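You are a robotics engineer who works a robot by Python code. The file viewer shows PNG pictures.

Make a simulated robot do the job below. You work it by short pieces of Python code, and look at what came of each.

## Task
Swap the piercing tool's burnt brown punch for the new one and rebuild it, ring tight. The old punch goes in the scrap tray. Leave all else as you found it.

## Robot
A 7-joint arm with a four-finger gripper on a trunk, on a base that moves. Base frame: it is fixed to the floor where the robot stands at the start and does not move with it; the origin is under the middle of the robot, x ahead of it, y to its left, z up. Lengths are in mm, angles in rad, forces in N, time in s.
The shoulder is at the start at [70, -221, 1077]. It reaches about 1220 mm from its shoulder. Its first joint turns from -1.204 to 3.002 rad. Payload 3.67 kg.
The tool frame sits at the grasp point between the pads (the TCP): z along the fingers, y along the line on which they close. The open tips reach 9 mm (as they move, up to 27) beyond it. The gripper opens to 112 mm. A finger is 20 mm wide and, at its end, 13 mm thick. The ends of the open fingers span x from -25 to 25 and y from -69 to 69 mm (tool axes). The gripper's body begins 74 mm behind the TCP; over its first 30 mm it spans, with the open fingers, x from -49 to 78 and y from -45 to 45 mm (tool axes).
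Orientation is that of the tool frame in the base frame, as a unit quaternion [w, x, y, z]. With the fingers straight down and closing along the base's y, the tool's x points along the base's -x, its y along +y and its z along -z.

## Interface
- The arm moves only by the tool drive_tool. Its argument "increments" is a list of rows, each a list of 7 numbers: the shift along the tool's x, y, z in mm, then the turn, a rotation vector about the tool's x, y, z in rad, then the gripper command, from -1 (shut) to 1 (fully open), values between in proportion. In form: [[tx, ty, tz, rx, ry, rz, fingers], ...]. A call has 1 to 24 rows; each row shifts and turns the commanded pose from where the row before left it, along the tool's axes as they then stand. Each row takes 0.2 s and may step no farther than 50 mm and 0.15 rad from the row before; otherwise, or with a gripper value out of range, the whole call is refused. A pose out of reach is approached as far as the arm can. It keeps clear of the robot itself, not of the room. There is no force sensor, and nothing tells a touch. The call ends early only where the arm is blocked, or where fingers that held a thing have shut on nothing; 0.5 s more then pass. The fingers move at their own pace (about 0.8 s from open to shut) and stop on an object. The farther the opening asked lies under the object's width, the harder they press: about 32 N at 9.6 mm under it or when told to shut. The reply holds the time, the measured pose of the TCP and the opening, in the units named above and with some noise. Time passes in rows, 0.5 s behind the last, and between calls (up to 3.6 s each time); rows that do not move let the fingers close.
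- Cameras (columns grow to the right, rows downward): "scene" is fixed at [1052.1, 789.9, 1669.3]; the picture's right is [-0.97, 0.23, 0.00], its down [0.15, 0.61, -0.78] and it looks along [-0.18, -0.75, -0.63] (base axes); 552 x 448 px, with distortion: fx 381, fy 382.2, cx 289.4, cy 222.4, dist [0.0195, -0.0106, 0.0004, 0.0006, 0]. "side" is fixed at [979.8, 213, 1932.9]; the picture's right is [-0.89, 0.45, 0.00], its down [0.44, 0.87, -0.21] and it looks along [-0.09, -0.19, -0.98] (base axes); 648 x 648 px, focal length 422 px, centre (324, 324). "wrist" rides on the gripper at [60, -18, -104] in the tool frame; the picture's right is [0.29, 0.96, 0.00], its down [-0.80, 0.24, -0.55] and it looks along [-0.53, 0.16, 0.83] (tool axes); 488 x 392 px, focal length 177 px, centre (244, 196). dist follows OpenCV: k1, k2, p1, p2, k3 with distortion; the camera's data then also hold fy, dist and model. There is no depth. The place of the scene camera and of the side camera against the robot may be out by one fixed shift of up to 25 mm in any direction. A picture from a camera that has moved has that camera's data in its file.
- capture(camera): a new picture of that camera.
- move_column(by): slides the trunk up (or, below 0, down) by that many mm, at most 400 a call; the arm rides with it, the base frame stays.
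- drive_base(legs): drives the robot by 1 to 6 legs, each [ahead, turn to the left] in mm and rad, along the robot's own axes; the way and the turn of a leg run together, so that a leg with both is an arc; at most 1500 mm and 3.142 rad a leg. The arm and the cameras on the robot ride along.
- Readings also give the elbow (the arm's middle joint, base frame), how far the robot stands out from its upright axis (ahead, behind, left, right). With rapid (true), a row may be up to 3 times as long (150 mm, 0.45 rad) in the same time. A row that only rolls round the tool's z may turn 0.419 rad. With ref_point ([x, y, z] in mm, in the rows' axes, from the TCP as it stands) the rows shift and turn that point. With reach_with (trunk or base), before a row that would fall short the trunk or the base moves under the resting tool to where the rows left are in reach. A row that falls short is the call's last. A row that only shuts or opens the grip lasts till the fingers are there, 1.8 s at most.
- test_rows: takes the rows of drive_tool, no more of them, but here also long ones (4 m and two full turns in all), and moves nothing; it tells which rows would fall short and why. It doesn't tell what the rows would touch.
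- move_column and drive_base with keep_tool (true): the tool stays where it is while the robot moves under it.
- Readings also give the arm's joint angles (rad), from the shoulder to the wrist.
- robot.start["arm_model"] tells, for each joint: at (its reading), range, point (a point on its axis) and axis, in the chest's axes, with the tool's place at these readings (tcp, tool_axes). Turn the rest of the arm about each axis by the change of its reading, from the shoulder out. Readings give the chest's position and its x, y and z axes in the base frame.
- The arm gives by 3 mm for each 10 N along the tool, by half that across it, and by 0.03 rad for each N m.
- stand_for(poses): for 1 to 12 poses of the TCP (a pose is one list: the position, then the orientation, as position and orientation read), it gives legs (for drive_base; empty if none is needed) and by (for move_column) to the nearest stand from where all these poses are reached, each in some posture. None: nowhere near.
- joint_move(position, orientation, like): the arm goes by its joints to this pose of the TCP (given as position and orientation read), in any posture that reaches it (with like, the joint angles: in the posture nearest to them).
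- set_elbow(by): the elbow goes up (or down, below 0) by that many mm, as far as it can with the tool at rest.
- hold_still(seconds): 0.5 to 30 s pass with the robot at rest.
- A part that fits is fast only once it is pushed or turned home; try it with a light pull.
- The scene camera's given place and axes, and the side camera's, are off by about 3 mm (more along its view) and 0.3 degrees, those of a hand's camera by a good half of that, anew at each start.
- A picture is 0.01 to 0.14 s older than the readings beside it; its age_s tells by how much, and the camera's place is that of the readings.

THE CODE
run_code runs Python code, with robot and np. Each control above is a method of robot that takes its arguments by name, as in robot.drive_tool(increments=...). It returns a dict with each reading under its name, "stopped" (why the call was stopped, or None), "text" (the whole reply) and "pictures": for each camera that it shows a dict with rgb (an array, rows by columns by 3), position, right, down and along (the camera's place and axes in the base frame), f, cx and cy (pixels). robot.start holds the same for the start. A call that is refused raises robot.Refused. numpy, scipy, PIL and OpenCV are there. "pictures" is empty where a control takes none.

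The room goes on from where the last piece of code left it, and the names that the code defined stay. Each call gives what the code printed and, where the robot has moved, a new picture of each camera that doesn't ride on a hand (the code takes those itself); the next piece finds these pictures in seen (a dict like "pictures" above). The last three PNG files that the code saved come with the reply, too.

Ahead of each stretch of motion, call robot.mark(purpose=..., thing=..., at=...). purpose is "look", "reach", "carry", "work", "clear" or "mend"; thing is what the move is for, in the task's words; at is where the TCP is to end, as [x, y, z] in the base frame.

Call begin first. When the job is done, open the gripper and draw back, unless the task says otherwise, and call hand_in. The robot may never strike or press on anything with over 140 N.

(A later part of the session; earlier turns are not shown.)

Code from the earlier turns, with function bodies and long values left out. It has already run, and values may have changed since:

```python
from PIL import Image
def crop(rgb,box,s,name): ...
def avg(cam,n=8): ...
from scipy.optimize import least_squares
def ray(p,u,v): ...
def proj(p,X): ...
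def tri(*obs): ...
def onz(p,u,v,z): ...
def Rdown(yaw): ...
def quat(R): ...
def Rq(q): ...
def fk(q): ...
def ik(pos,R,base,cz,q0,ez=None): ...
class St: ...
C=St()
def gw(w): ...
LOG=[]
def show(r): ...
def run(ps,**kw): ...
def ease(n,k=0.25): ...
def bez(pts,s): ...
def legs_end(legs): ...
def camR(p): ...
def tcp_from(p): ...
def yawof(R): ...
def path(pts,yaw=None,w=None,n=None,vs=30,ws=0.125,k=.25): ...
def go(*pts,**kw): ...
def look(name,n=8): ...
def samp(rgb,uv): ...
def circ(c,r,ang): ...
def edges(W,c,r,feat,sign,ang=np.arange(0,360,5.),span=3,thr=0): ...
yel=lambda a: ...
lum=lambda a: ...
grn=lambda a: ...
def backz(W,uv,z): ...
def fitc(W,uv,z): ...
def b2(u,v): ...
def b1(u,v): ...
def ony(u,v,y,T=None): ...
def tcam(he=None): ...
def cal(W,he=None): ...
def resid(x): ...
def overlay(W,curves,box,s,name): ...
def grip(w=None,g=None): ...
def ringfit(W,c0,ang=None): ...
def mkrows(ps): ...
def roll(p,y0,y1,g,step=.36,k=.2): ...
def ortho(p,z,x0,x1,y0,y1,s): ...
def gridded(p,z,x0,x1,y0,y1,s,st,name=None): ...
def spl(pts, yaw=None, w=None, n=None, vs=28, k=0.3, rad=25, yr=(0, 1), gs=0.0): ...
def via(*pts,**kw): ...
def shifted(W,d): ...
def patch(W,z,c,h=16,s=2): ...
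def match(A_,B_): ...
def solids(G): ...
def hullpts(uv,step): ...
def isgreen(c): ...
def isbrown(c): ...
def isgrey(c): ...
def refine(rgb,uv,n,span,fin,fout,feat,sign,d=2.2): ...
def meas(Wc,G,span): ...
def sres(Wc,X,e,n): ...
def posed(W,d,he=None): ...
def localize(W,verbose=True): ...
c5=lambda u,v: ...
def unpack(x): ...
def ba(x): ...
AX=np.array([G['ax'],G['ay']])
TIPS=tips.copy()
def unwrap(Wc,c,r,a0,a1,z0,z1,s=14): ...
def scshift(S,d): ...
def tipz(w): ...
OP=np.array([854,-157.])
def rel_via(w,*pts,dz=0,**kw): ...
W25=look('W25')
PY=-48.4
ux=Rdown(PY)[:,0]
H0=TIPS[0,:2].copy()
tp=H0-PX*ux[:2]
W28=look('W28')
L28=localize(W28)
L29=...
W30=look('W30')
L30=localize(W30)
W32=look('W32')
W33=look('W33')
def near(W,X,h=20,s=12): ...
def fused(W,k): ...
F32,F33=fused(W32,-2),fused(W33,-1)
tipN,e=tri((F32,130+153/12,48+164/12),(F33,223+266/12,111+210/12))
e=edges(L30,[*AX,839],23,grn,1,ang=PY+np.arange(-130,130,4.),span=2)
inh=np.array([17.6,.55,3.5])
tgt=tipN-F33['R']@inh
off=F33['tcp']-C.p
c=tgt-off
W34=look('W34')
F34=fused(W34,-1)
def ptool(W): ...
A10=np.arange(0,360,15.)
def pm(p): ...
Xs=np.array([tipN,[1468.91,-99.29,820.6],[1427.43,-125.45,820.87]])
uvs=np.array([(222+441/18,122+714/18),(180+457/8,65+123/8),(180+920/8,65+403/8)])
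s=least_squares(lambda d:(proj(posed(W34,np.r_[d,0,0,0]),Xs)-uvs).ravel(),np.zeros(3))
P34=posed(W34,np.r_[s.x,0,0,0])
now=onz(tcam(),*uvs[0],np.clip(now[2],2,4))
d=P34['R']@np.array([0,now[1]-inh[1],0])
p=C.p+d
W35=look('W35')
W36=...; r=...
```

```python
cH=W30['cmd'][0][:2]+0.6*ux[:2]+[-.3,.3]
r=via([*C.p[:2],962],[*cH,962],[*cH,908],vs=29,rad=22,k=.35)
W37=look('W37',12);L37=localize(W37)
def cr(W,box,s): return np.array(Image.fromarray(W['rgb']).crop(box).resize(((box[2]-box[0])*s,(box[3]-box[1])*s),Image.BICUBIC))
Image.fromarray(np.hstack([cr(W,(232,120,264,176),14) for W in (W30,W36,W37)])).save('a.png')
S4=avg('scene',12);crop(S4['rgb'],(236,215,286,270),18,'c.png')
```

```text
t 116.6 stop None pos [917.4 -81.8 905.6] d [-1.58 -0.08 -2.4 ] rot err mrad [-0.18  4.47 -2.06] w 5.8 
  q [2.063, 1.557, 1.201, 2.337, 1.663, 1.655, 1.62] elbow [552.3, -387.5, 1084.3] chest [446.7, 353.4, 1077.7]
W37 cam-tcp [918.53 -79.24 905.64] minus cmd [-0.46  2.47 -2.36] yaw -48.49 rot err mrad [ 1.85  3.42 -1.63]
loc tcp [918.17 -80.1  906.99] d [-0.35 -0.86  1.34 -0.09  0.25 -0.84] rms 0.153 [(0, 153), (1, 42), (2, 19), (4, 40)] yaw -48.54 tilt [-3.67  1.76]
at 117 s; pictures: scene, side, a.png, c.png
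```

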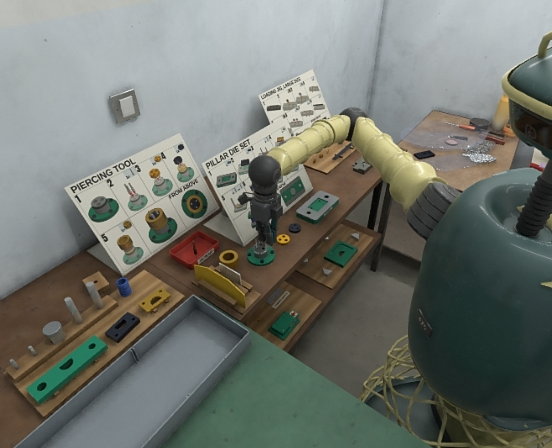

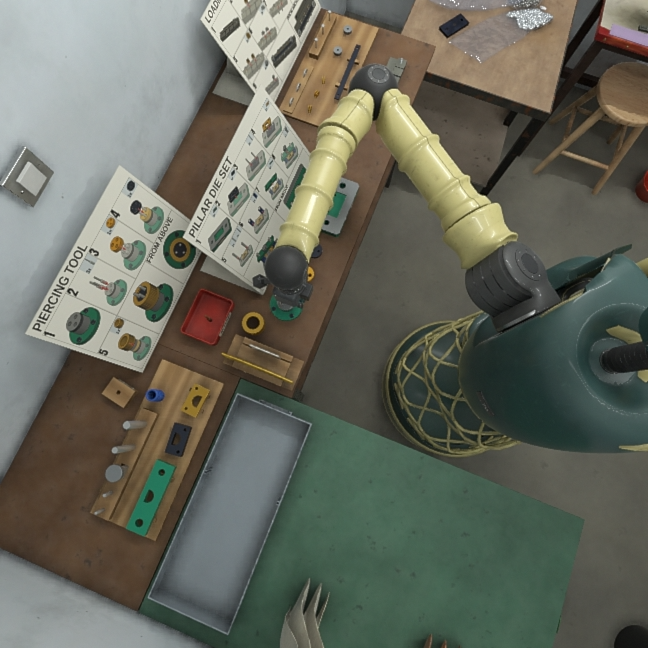

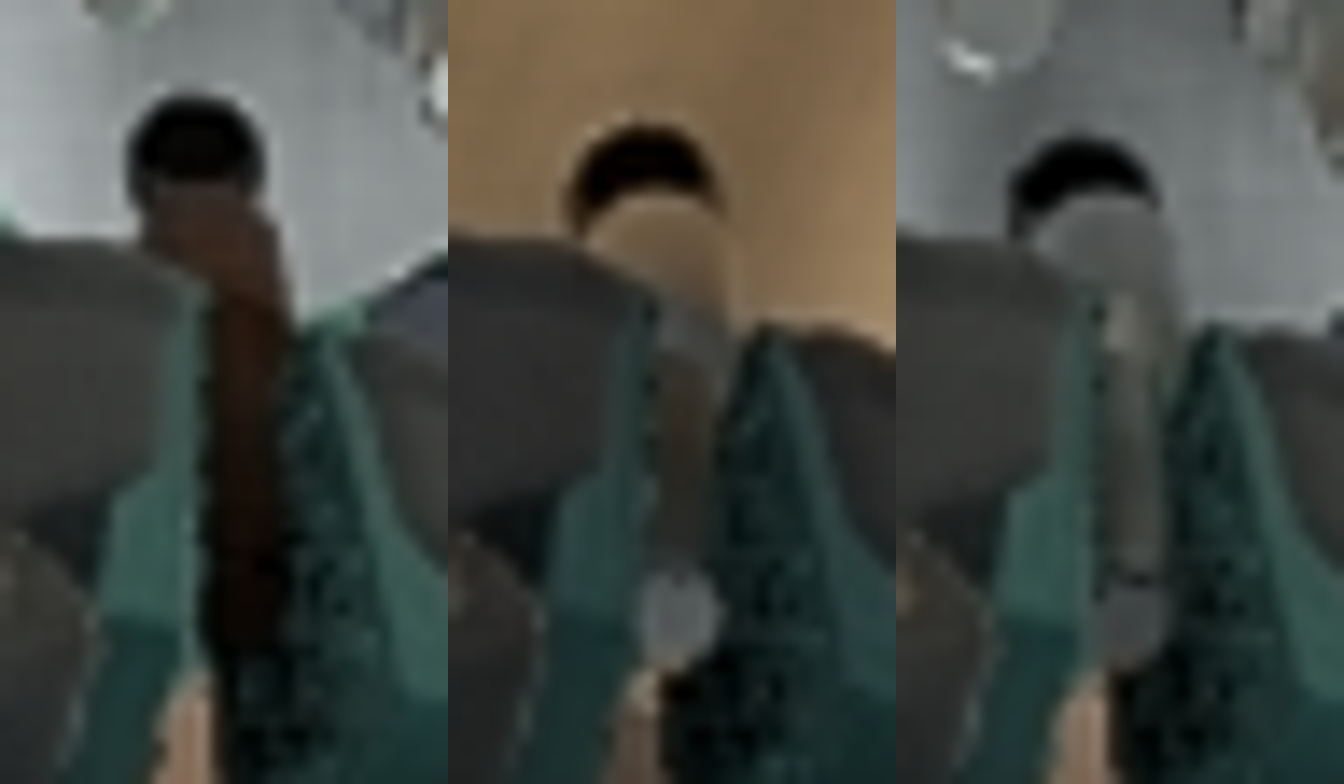

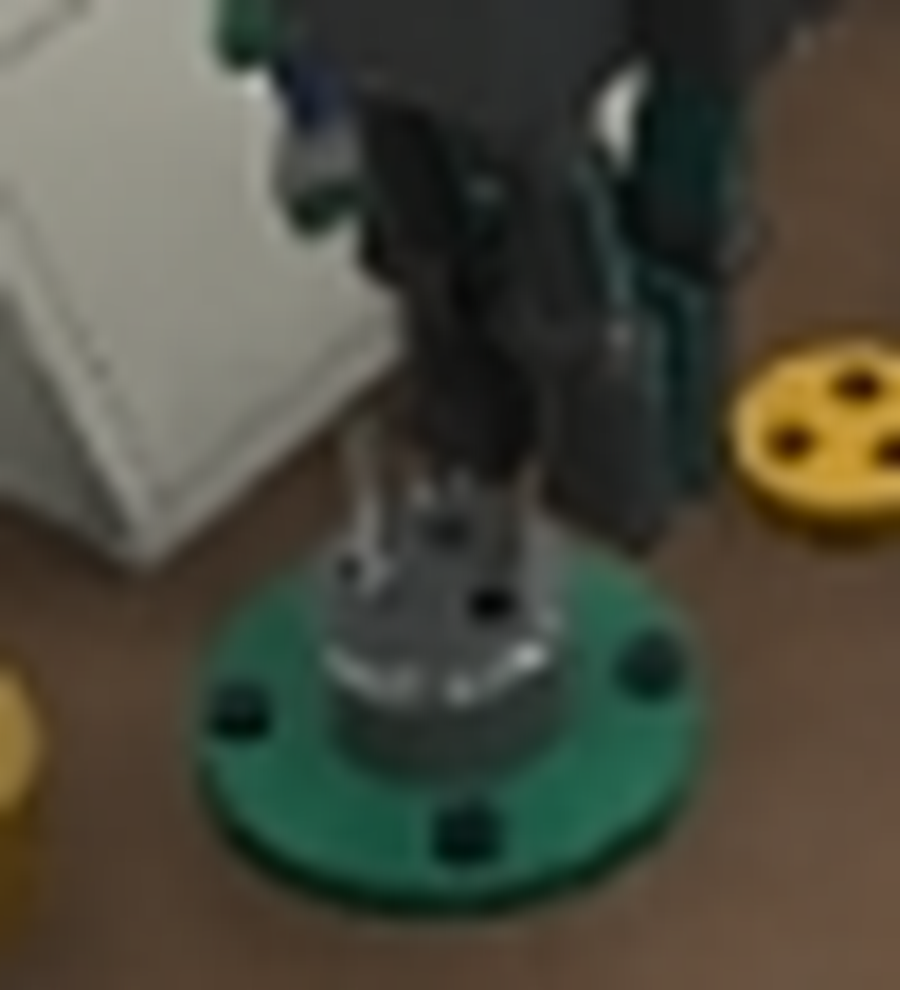

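```python
def zat(Wc,u,v,xy):
    o,d=ray(Wc,u,v);t=((np.array(xy)-o[:2])@d[:2])/(d[:2]@d[:2]);return o+t*d
print([zat(F33,335+u/12,215+v/12,[1142.6,-154.3]) for u,v in ((336,308),(433,443),(577,641))])
def fitr(Wc,uv,z,r,c0):
    X=backz(Wc,uv,z)[:,:2];s=least_squares(lambda p:np.linalg.norm(X-p,axis=1)-r,c0,loss='soft_l1',f_scale=.1);return s.x,round(np.median(np.abs(s.fun)),3)
ZB=60.
for W in (W30,W36,W37):
    T=ptool(W);c=np.array([17.3,.4])
    for it in range(2):
        e=edges(T,[*c,ZB],4.9,lum,-1,ang=np.arange(-85,20,4.),span=1.5)
        if W is not W37: e=np.r_[e,edges(T,[*c,ZB],4.9,lum,1,ang=np.arange(50,72,4.),span=1.5)]
        c,res=fitr(T,e,ZB,4.9,c)
    print('punch end',c,res,fitc(T,e,ZB)[0])
cb=c
for L in (L30,L37):
    e=edges(L,[*H0,839],5.2,lum,1,ang=PY+np.arange(-35 if L is L37 else -80,115,5.),span=2);print('hole',fitc(L,e,839),fitr(L,e,839,5.15,H0),fitr(L,e,840,5.15,H0))
print('end in world',L37['tcp']+L37['R']@[*cb,ZB],'H0',H0)
for L in (L28,L29): print('old end',L['tcp']+L['R']@[17.6,.41,ZB])
```

```text
[array([1142.78, -155.38,  803.53]), array([1142.75, -155.2 ,  828.01]), array([1142.74, -155.14,  858.81])]
punch end [17.25  0.49] 0.097 [16.78  0.35  5.29]
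punch end [16.62  0.87] 0.083 [17.18  0.6   4.36]
punch end [16.57  0.76] 0.03 [16.65  0.71  4.82]
hole (array([929.82, -92.52,   5.03]), np.float64(0.06220012959380039)) (array([929.7 , -92.42]), np.float64(0.061)) (array([929.9 , -92.52]), np.float64(0.061))
hole (array([929.83, -92.51,   5.09]), np.float64(0.04725968513908496)) (array([929.77, -92.5 ]), np.float64(0.043)) (array([929.97, -92.62]), np.float64(0.045))
end in world [928.36 -92.92 846.93] H0 [929.98 -92.67]
old end [929.76 -92.6  821.77]
old end [929.87 -92.9  829.97]
at 117 s; pictures: none, as the robot has not moved
```

```python
HOLE=np.array([929.87,-92.57]);cb=np.array([16.7,.72])
r=go(C.p+[1.4,.45,-6],n=2)
W38=look('W38',12);L38=localize(W38)
print('end',L38['tcp']+L38['R']@[*cb,ZB])
Image.fromarray(np.hstack([cr(W,(232,120,264,176),14) for W in (W37,W38)])).save('a.png')
```

```text
t 117.3 stop None pos [919.6 -79.7 900.2] d [-0.78  1.57 -1.8 ] rot err mrad [ 1.64  3.65 -4.71] w 5.8 
  q [2.056, 1.553, 1.192, 2.335, 1.655, 1.644, 1.621] elbow [552.0, -388.2, 1084.1] chest [446.8, 353.4, 1077.7]
W38 cam-tcp [920.19 -78.05 900.49] minus cmd [-0.19  3.21 -1.51] yaw -48.53 rot err mrad [ 2.38  3.95 -2.26]
loc tcp [920.25 -79.59 901.39] d [ 0.06 -1.53  0.9  -0.18  0.35 -0.01] rms 0.167 [(0, 153), (1, 41), (2, 20), (4, 43)] yaw -48.53 tilt [-4.3   2.21]
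end [930.51 -92.44 841.31]
at 117 s; pictures: scene, side, a.png
```

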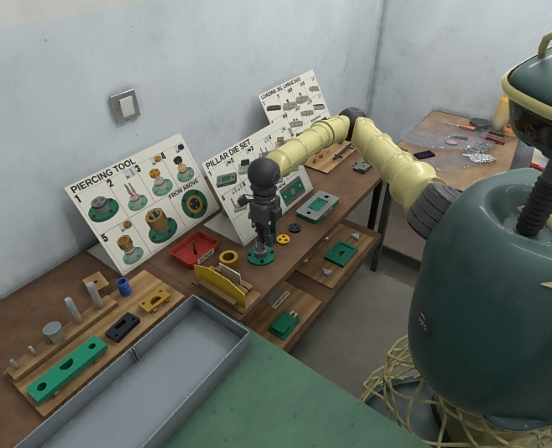

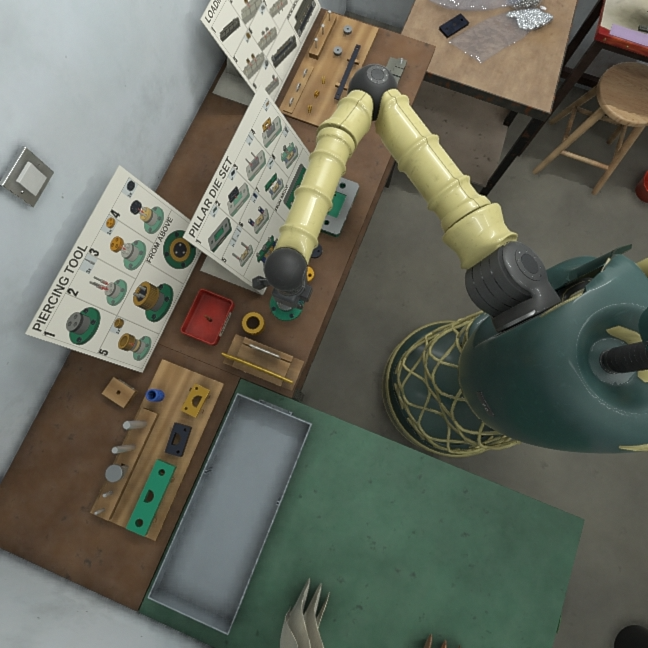

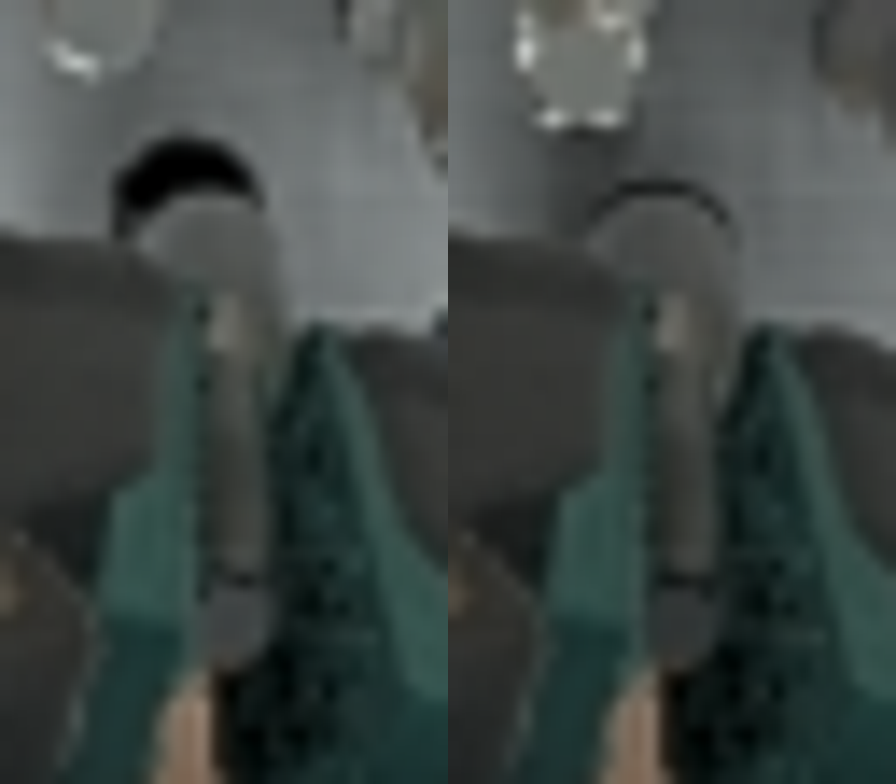

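```python
robot.mark(purpose='work',thing='new punch',at=[919.5,-79.8,881.5])
p=C.p+[-.55,-.1,-.7]
r=run([(p,C.R,-1),(p+[0,0,-1.5],C.R,-1),(p+[0,0,-3.5],C.R,-1),(p+[0,0,-6],C.R,-1)])
W39=look('W39',12);L39=localize(W39)
print('end',L39['tcp']+L39['R']@[*cb,ZB],C.p)
Image.fromarray(np.hstack([cr(W,(232,120,264,176),14) for W in (W38,W39)])).save('a.png')
```

```text
t 118.6 stop None pos [919.  -80.4 896. ] d [-0.83  0.97  0.7 ] rot err mrad [ 1.64  3.65 -4.71] w 5.8 
  q [2.051, 1.557, 1.185, 2.337, 1.644, 1.634, 1.618] elbow [548.2, -387.6, 1082.9] chest [446.7, 353.5, 1077.7]
W39 cam-tcp [920.02 -79.39 895.33] minus cmd [0.18 1.97 0.03] yaw -48.63 rot err mrad [ 3.03  2.38 -4.  ]
loc tcp [919.79 -79.71 895.88] d [-0.22 -0.32  0.55  0.18  1.17  0.15] rms 0.169 [(0, 158), (1, 43), (2, 20), (4, 42)] yaw -48.62 tilt [-3.55  3.22]
end [930.08 -92.53 835.8 ] [919.83 -81.37 895.3 ]
at 119 s; pictures: scene, side, a.png
```

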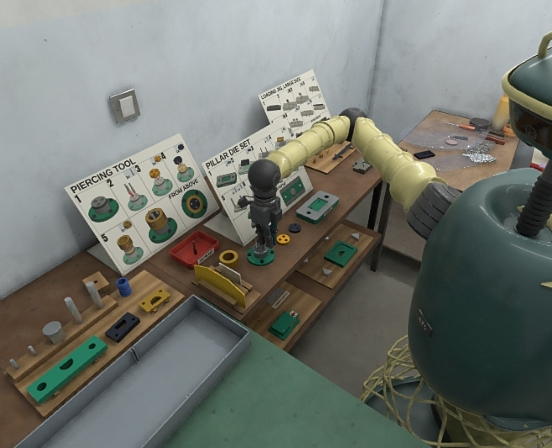

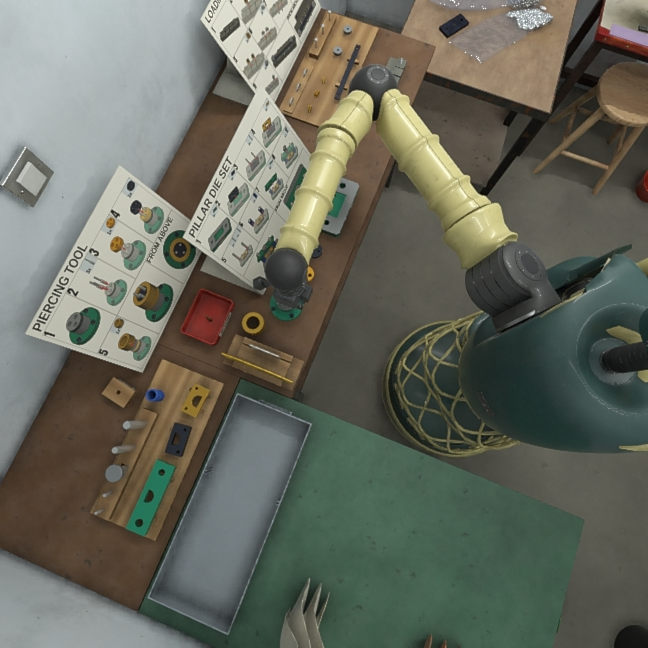

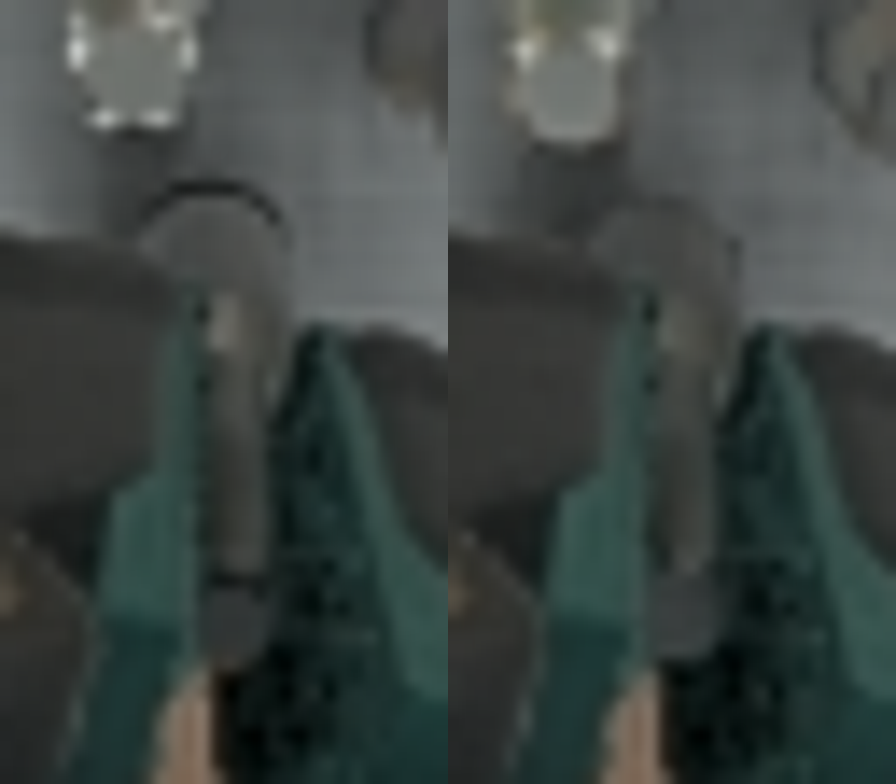

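```python
r=go(C.p+[-.2,0,-5],n=2)
W40=look('W40',12);L40=localize(W40);print('end',L40['tcp']+L40['R']@[*cb,ZB],C.p)
ims=[W39,W40]
if L40['tcp'][2]-C.p[2]<2:
    r=go([*C.p[:2],877.5],n=4)
    W41=look('W41',12);L41=localize(W41);print('end',L41['tcp']+L41['R']@[*cb,ZB],C.p);ims.append(W41)
Image.fromarray(np.hstack([cr(W,(232,120,264,176),14) for W in ims])).save('a.png')
```

```text
t 119.3 stop None pos [919.4 -79.9 888.7] d [-0.23  1.47 -1.6 ] rot err mrad [-0.18  4.47 -4.71] w 5.8 
  q [2.044, 1.555, 1.178, 2.339, 1.635, 1.625, 1.62] elbow [548.2, -387.6, 1082.9] chest [446.7, 353.4, 1077.7]
W40 cam-tcp [918.71 -78.11 889.86] minus cmd [-0.92  3.26 -0.44] yaw -48.62 rot err mrad [ 1.08  2.33 -3.81]
loc tcp [919.66 -79.33 890.23] d [ 0.95 -1.22  0.37  0.25  0.4   0.76] rms 0.176 [(0, 161), (1, 47), (2, 18), (4, 43)] yaw -48.57 tilt [-2.74  1.33]
end [930.01 -92.25 830.18] [919.63 -81.37 890.3 ]
t 120.5 stop None pos [918.1 -79.2 882.3] d [-1.53  2.17  4.8 ] rot err mrad [-2.64 -1.   -2.06] w 5.8 
  q [2.035, 1.559, 1.166, 2.344, 1.613, 1.609, 1.621] elbow [550.7, -389.2, 1083.5] chest [445.1, 354.9, 1077.1]
W41 cam-tcp [918.95 -78.44 882.07] minus cmd [-0.69  2.93  4.57] yaw -48.63 rot err mrad [-4.14 -3.72 -3.97]
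loc tcp [918.96 -78.82 882.11] d [ 0.02 -0.38  0.04 -0.03  1.11  3.43] rms 0.199 [(0, 164), (1, 48), (2, 10), (4, 47)] yaw -48.43 tilt [ 2.62 -4.17]
end [929.66 -92.04 822.19] [919.63 -81.37 877.5 ]
at 121 s; pictures: scene, side, a.png
```

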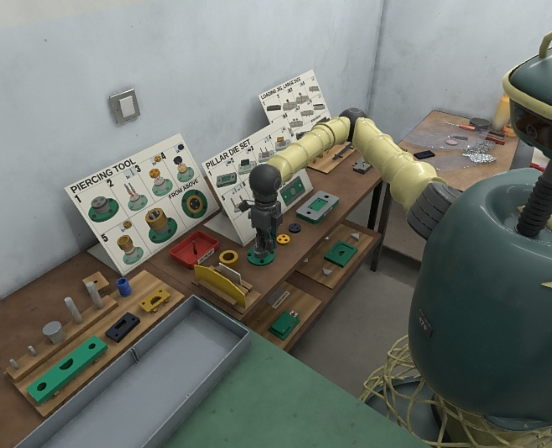

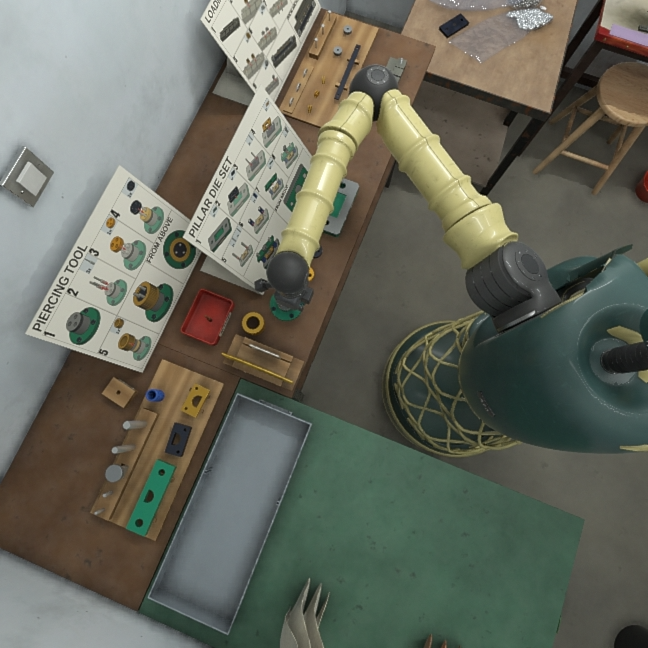

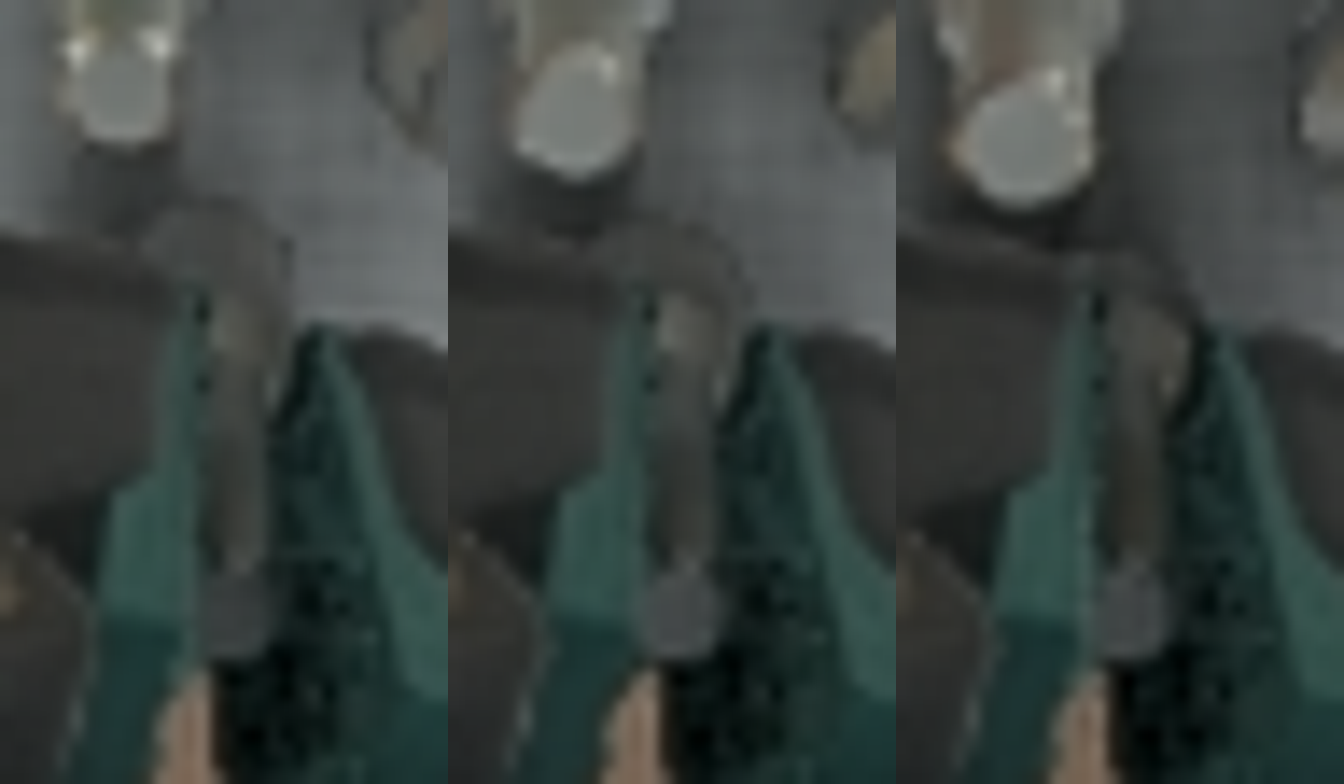

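```python
r=go([919.4,-81.4,883.8],n=3)
W42=look('W42',12);L42=localize(W42);print('end',L42['tcp']+L42['R']@[*cb,ZB],C.p)
Image.fromarray(np.hstack([cr(W,(232,120,264,176),14) for W in (W28,W41,W42)])).save('a.png')
```

```text
t 121.6 stop None pos [918.2 -80.7 882.3] d [-1.2  0.7 -1.5] rot err mrad [ 4.47  0.18 -4.71] w 5.8 
  q [2.04, 1.56, 1.168, 2.342, 1.621, 1.613, 1.618] elbow [546.7, -386.2, 1082.5] chest [445.2, 353.6, 1077.9]
W42 cam-tcp [918.99 -79.49 883.97] minus cmd [-0.41  1.91  0.17] yaw -48.56 rot err mrad [ 1.74  0.3  -2.82]
loc tcp [918.84 -79.61 883.7 ] d [-0.15 -0.12 -0.27  0.5   0.56  3.28] rms 0.166 [(0, 164), (1, 46), (2, 12), (4, 46)] yaw -48.37 tilt [-0.86  2.24]
end [929.34 -92.44 823.66] [919.4 -81.4 883.8]
at 122 s; pictures: scene, side, a.png
```

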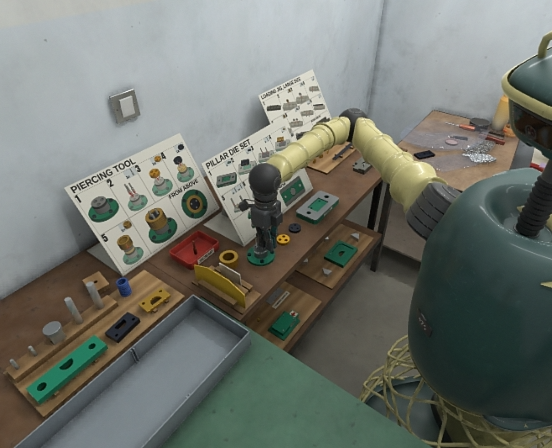

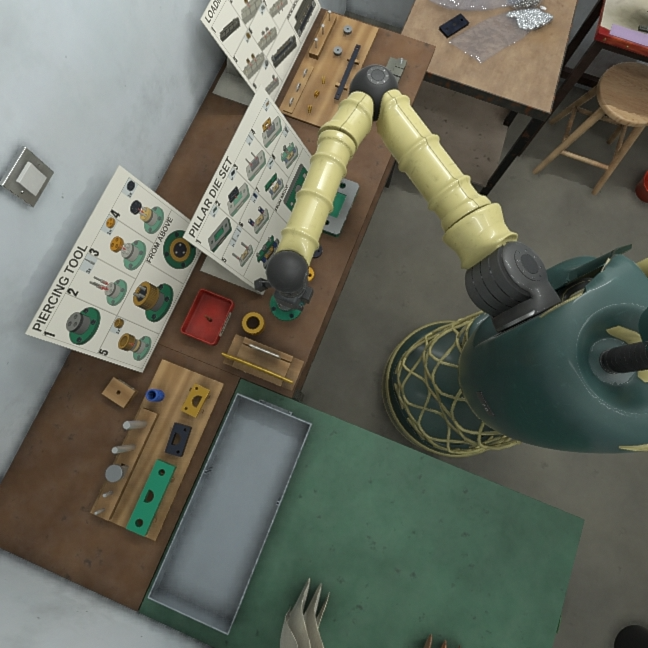

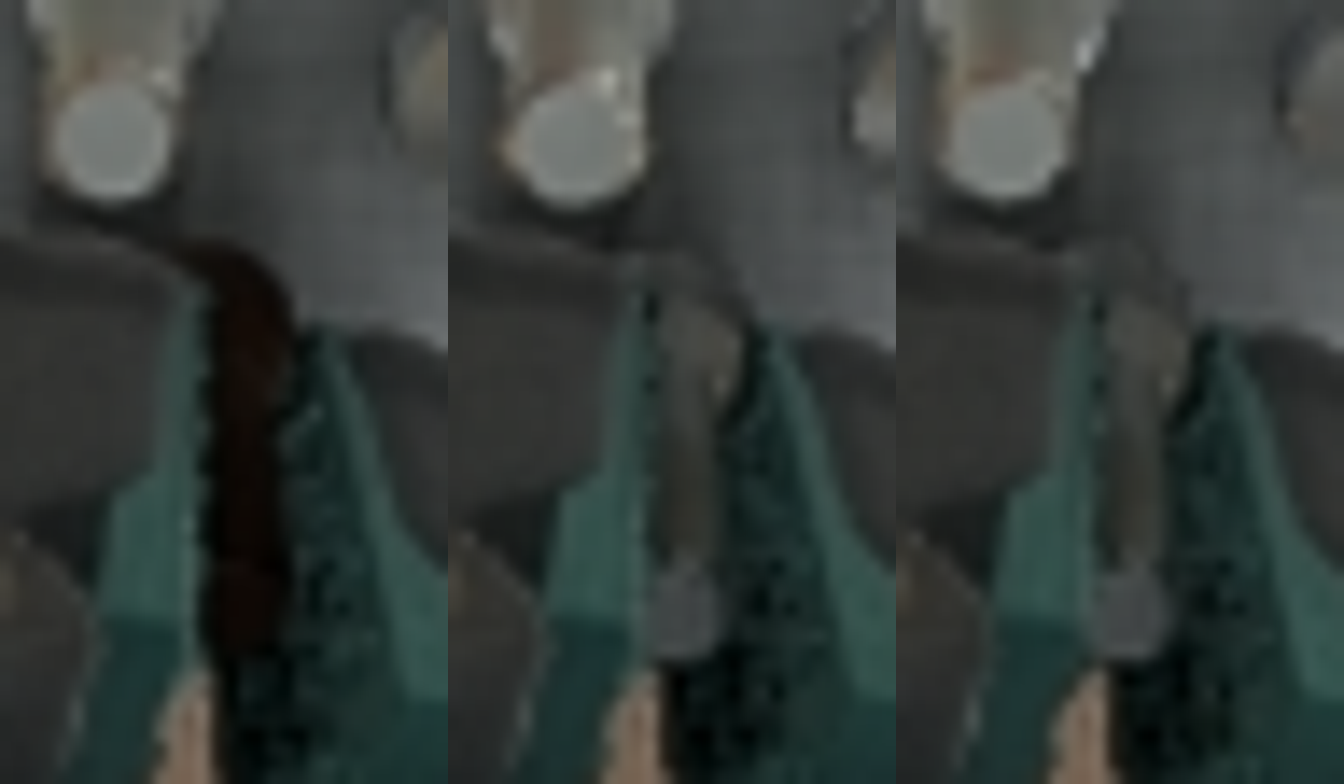

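```python
r=go([919.8,-81.7,873],n=4)
W43=look('W43',12);L43=localize(W43);print('end',L43['tcp']+L43['R']@[*cb,ZB],C.p)
Image.fromarray(np.hstack([cr(W,(232,120,264,176),14) for W in (W41,W43)])).save('a.png')
```

```text
t 122.6 stop None pos [918.5 -79.7 881.5] d [-1.3  2.   8.5] rot err mrad [-5.92 -8.3  -4.71] w 5.8 
  q [2.037, 1.559, 1.162, 2.344, 1.606, 1.609, 1.623] elbow [551.2, -386.5, 1083.3] chest [444.7, 354.7, 1077.1]
W43 cam-tcp [918.21 -79.3  881.89] minus cmd [-1.59  2.4   8.89] yaw -48.55 rot err mrad [-7.85 -6.71 -2.54]
loc tcp [919.07 -79.24 882.1 ] d [0.86 0.06 0.22 0.11 0.86 0.49] rms 0.187 [(0, 163), (1, 44), (2, 12), (4, 47)] yaw -48.52 tilt [ 5.85 -7.75]
end [929.94 -92.69 822.27] [919.8 -81.7 873. ]
at 123 s; pictures: scene, side, a.png
```

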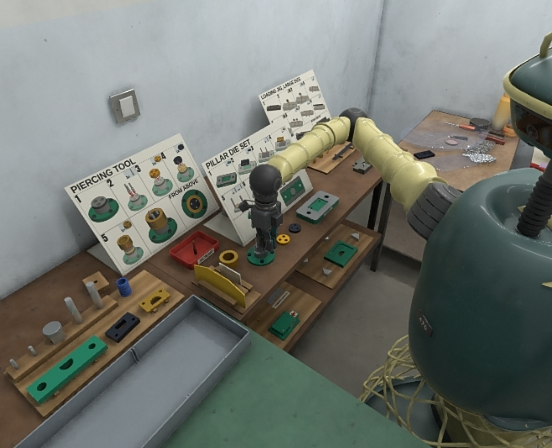

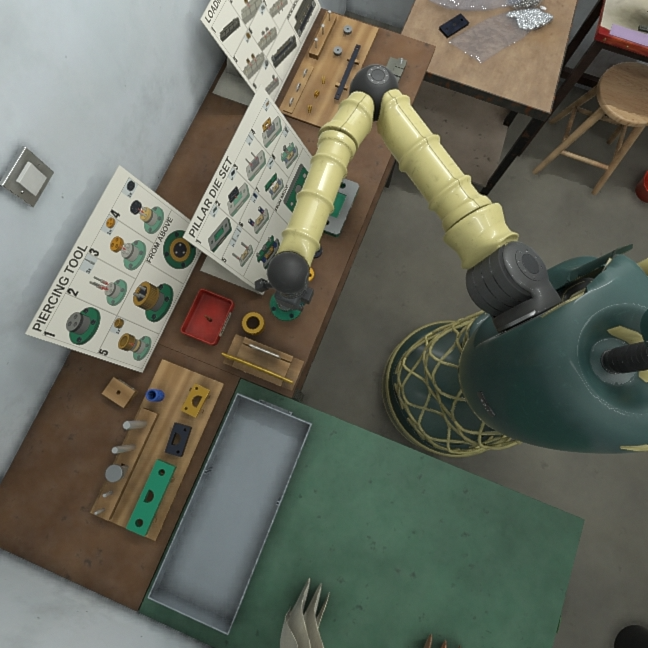

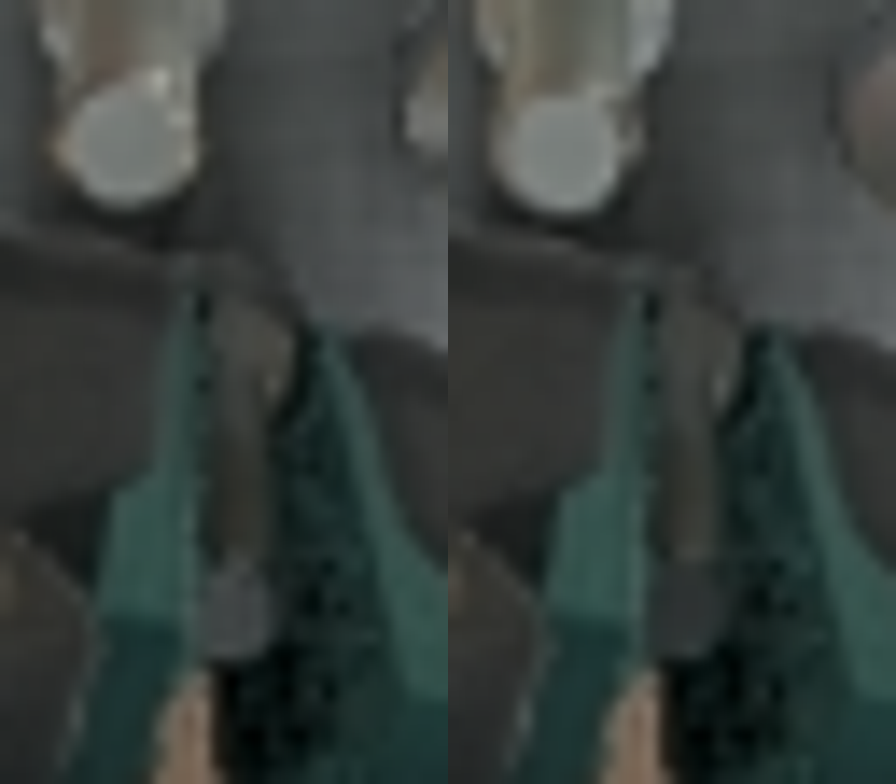

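```python
robot.mark(purpose='clear',thing='new punch',at=[919.3,-79.7,920])
r=rel_via(24,[919.8,-81.7,920],dz=7.5,n=4)
W44=look('W44',12);L44=localize(W44)
overlay(L44,[circ(t,2.6,A10) for t in TIPS],(225,95,285,155),14,'a.png')
robot.mark(purpose='reach',thing='orange plate of the piercing tool',at=[852.5,-154.5,830])
r=via([*C.p[:2]-[3,3],926],[*OP,926],[*OP,830],yaw=40,yr=(0,.62),w=56,vs=16,rad=30)
W45=look('W45');crop(W45['rgb'],(0,0,488,392),2,'b.png')
Image.fromarray(np.hstack([cr(W,(200,130,285,215),7) for W in (W25,W45)])).save('c.png')
```

```text
t 124.4 stop None pos [917.5 -81.3 919.4] d [-2.3  0.4 -0.6] rot err mrad [ 2.64  1.   -2.06] w 24.2 
  q [2.093, 1.555, 1.201, 2.334, 1.682, 1.674, 1.62] elbow [548.6, -387.6, 1086.1] chest [446.8, 353.8, 1077.4]
W44 cam-tcp [919.27 -79.67 919.18] minus cmd [-0.53  2.03 -0.82] yaw -48.55 rot err mrad [ 3.02 -0.5  -2.62]
loc tcp [919.07 -80.92 919.91] d [-0.19 -1.26  0.73  0.27  0.36  1.52] rms 0.139 [(0, 153), (1, 39), (2, 10), (3, 12), (4, 39)] yaw -48.46 tilt [0.14 3.29]
t 129.1 stop None pos [ 852.4 -154.6  829.5] d [-1.6  2.4 -0.5] rot err mrad [-2.56  1.2  -4.01] w 56.0 
  q [2.012, 1.82, 1.127, 2.372, 1.489, 1.641, -0.131] elbow [428.1, -378.7, 1025.5] chest [446.8, 353.8, 1077.4]
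W45 cam-tcp [ 851.94 -153.82  829.01] minus cmd [-2.06  3.18 -0.99] yaw 39.72 rot err mrad [ 0.29  0.66 -4.89]
at 129 s; pictures: scene, side, a.png, b.png, c.png
```

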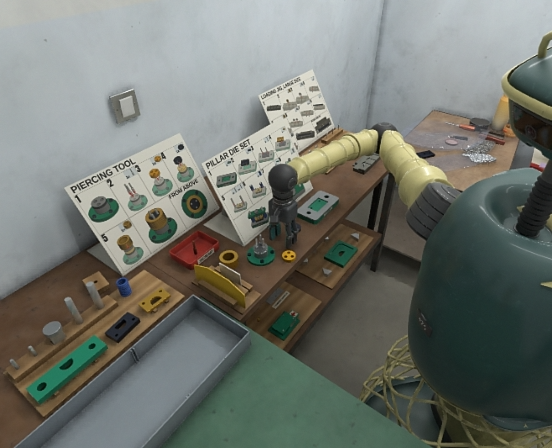

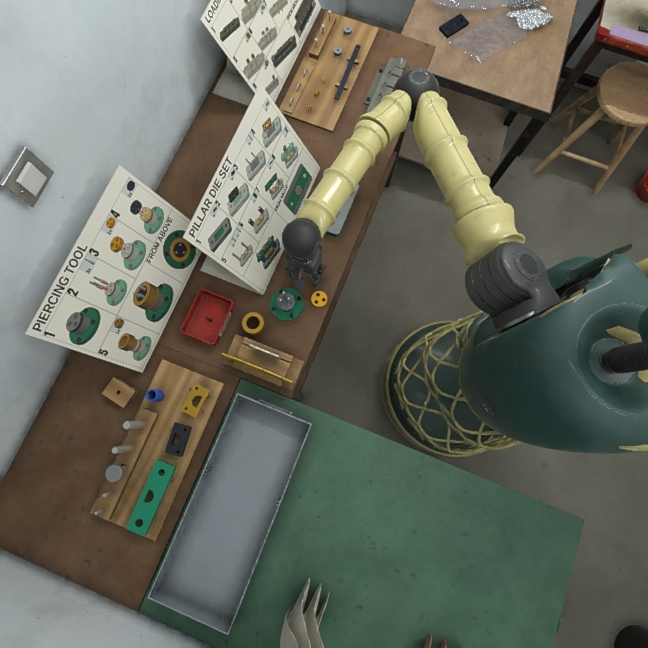

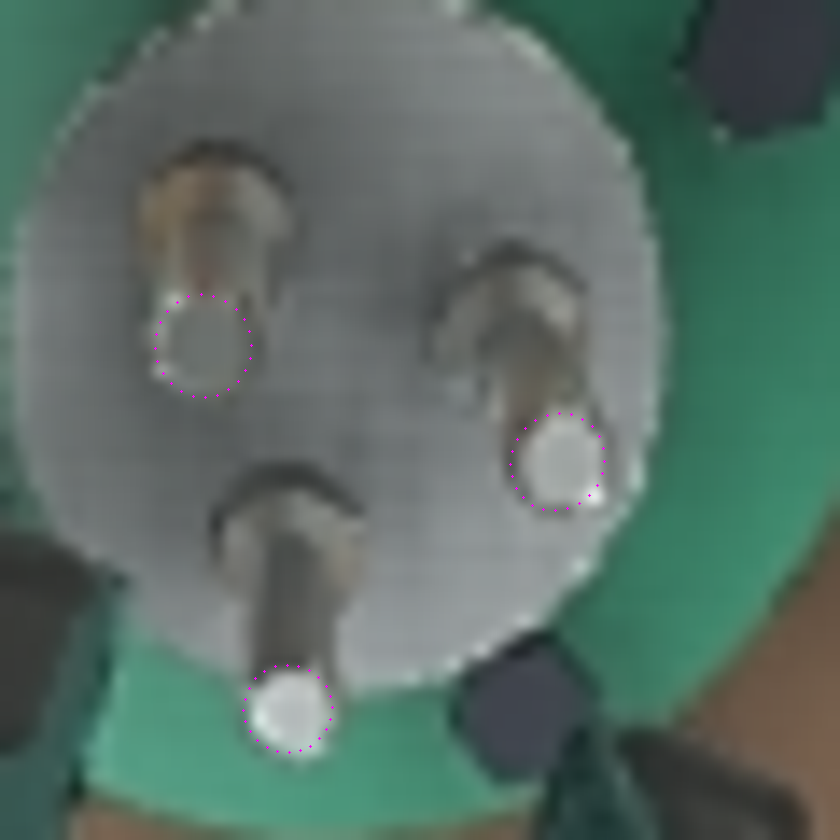

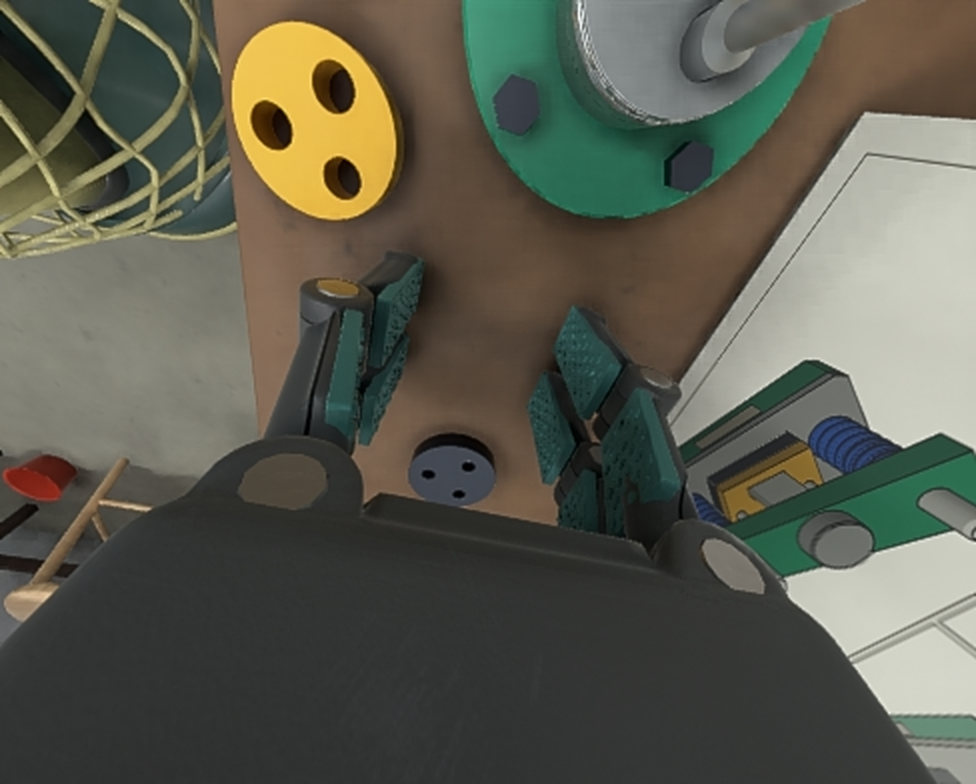

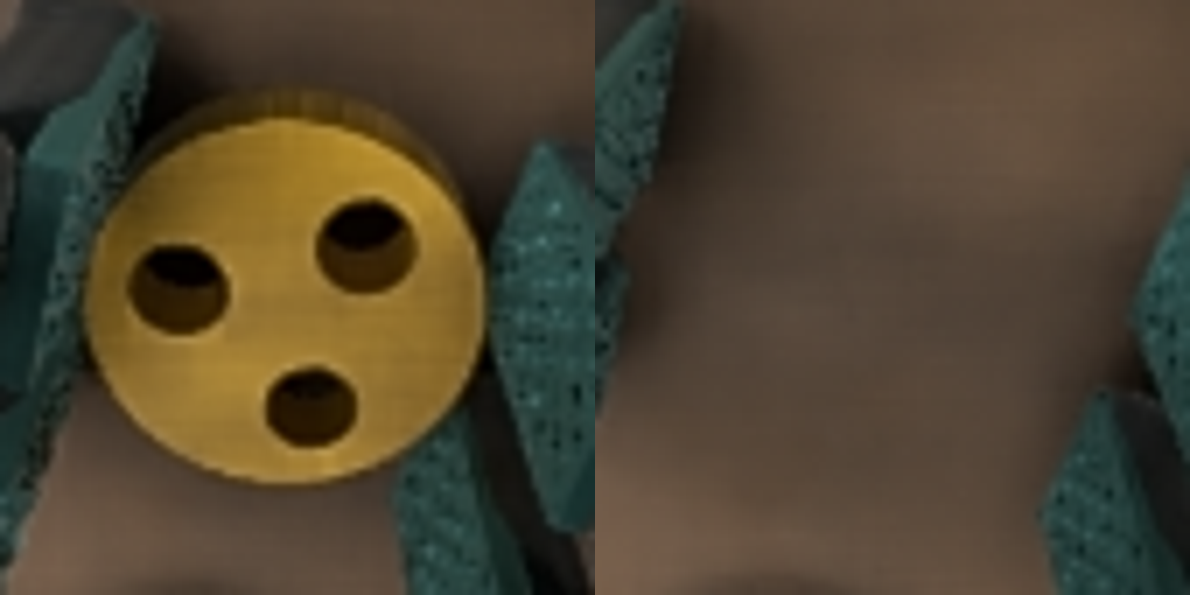

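```python
L45=localize(W45)
def platefit(Wc,c0,z,feat,sgn,rh,ph0,ang=None):
    c=np.array(c0,float);cam=Wc['position'];out=[]
    for k in range(3):
        h=circ([*c,z],11.87,np.array([ph0+120.*k]))[0];rr=rh
        for sp in (4,2,1.5):
            e=edges(Wc,h,rr,lum,1,ang=np.arange(0,360,8.),span=sp,thr=3);x,res=fitc(Wc,e,z);h[:2]=x[:2];rr=x[2]
        out.append(x)
    out=np.array(out);c=out[:,:2].mean(0);d=out[:,:2]-c
    return c,np.degrees(np.arctan2(d[:,1],d[:,0]))%360,np.linalg.norm(d,axis=1),out[:,2]
hs=np.array([onz(L45,u/2,v/2,811.5) for u,v in ((333,86),(271,125),(342,177))]);c=hs.mean(0);print(hs,c)
ph=np.degrees(np.arctan2(*(hs[0]-c)[1::-1]));OF=platefit(L45,c[:2],811.5,yel,-1,5.5,ph);print(OF)
e=edges(L45,[*OF[0],811.5],21.7,yel,-1,span=3);print(fitc(L45,e,811.5))
print('to axis',AX-OF[0],np.linalg.norm(AX-OF[0]),np.degrees(np.arctan2(*(AX-OF[0])[::-1])))
gridded(L45,799.5,760,1000,-240,-20,4,20,'a.png');crop(W44['rgb'],(0,0,488,392),2,'b.png')
D1=avg('side');crop(D1['rgb'],(165,165,385,405),4.5,'c.png')
```

```text
loc tcp [ 851.67 -153.77  828.68] d [ -0.27   0.05  -0.33  -3.3  -23.1   -2.67] rms 0.181 [(0, 218), (3, 59), (4, 48)] yaw 39.57 tilt [22.44 -3.04]
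[[863.9  -69.34 811.5 ]
 [844.02 -65.81 811.5 ]
 [850.96 -84.83 811.5 ]] [852.96 -73.33 811.5 ]
(array([852.8 , -73.68]), array([ 20.04, 139.63, 259.57]), array([11.71, 11.65, 11.76]), array([5.34, 5.29, 5.3 ]))
(array([852.96, -73.79,  21.48]), np.float64(0.04933008794086646))
to axis [ 85.05 -27.85] 89.49245207809625 -18.129783554650025
at 129 s; pictures: a.png, b.png, c.png
```

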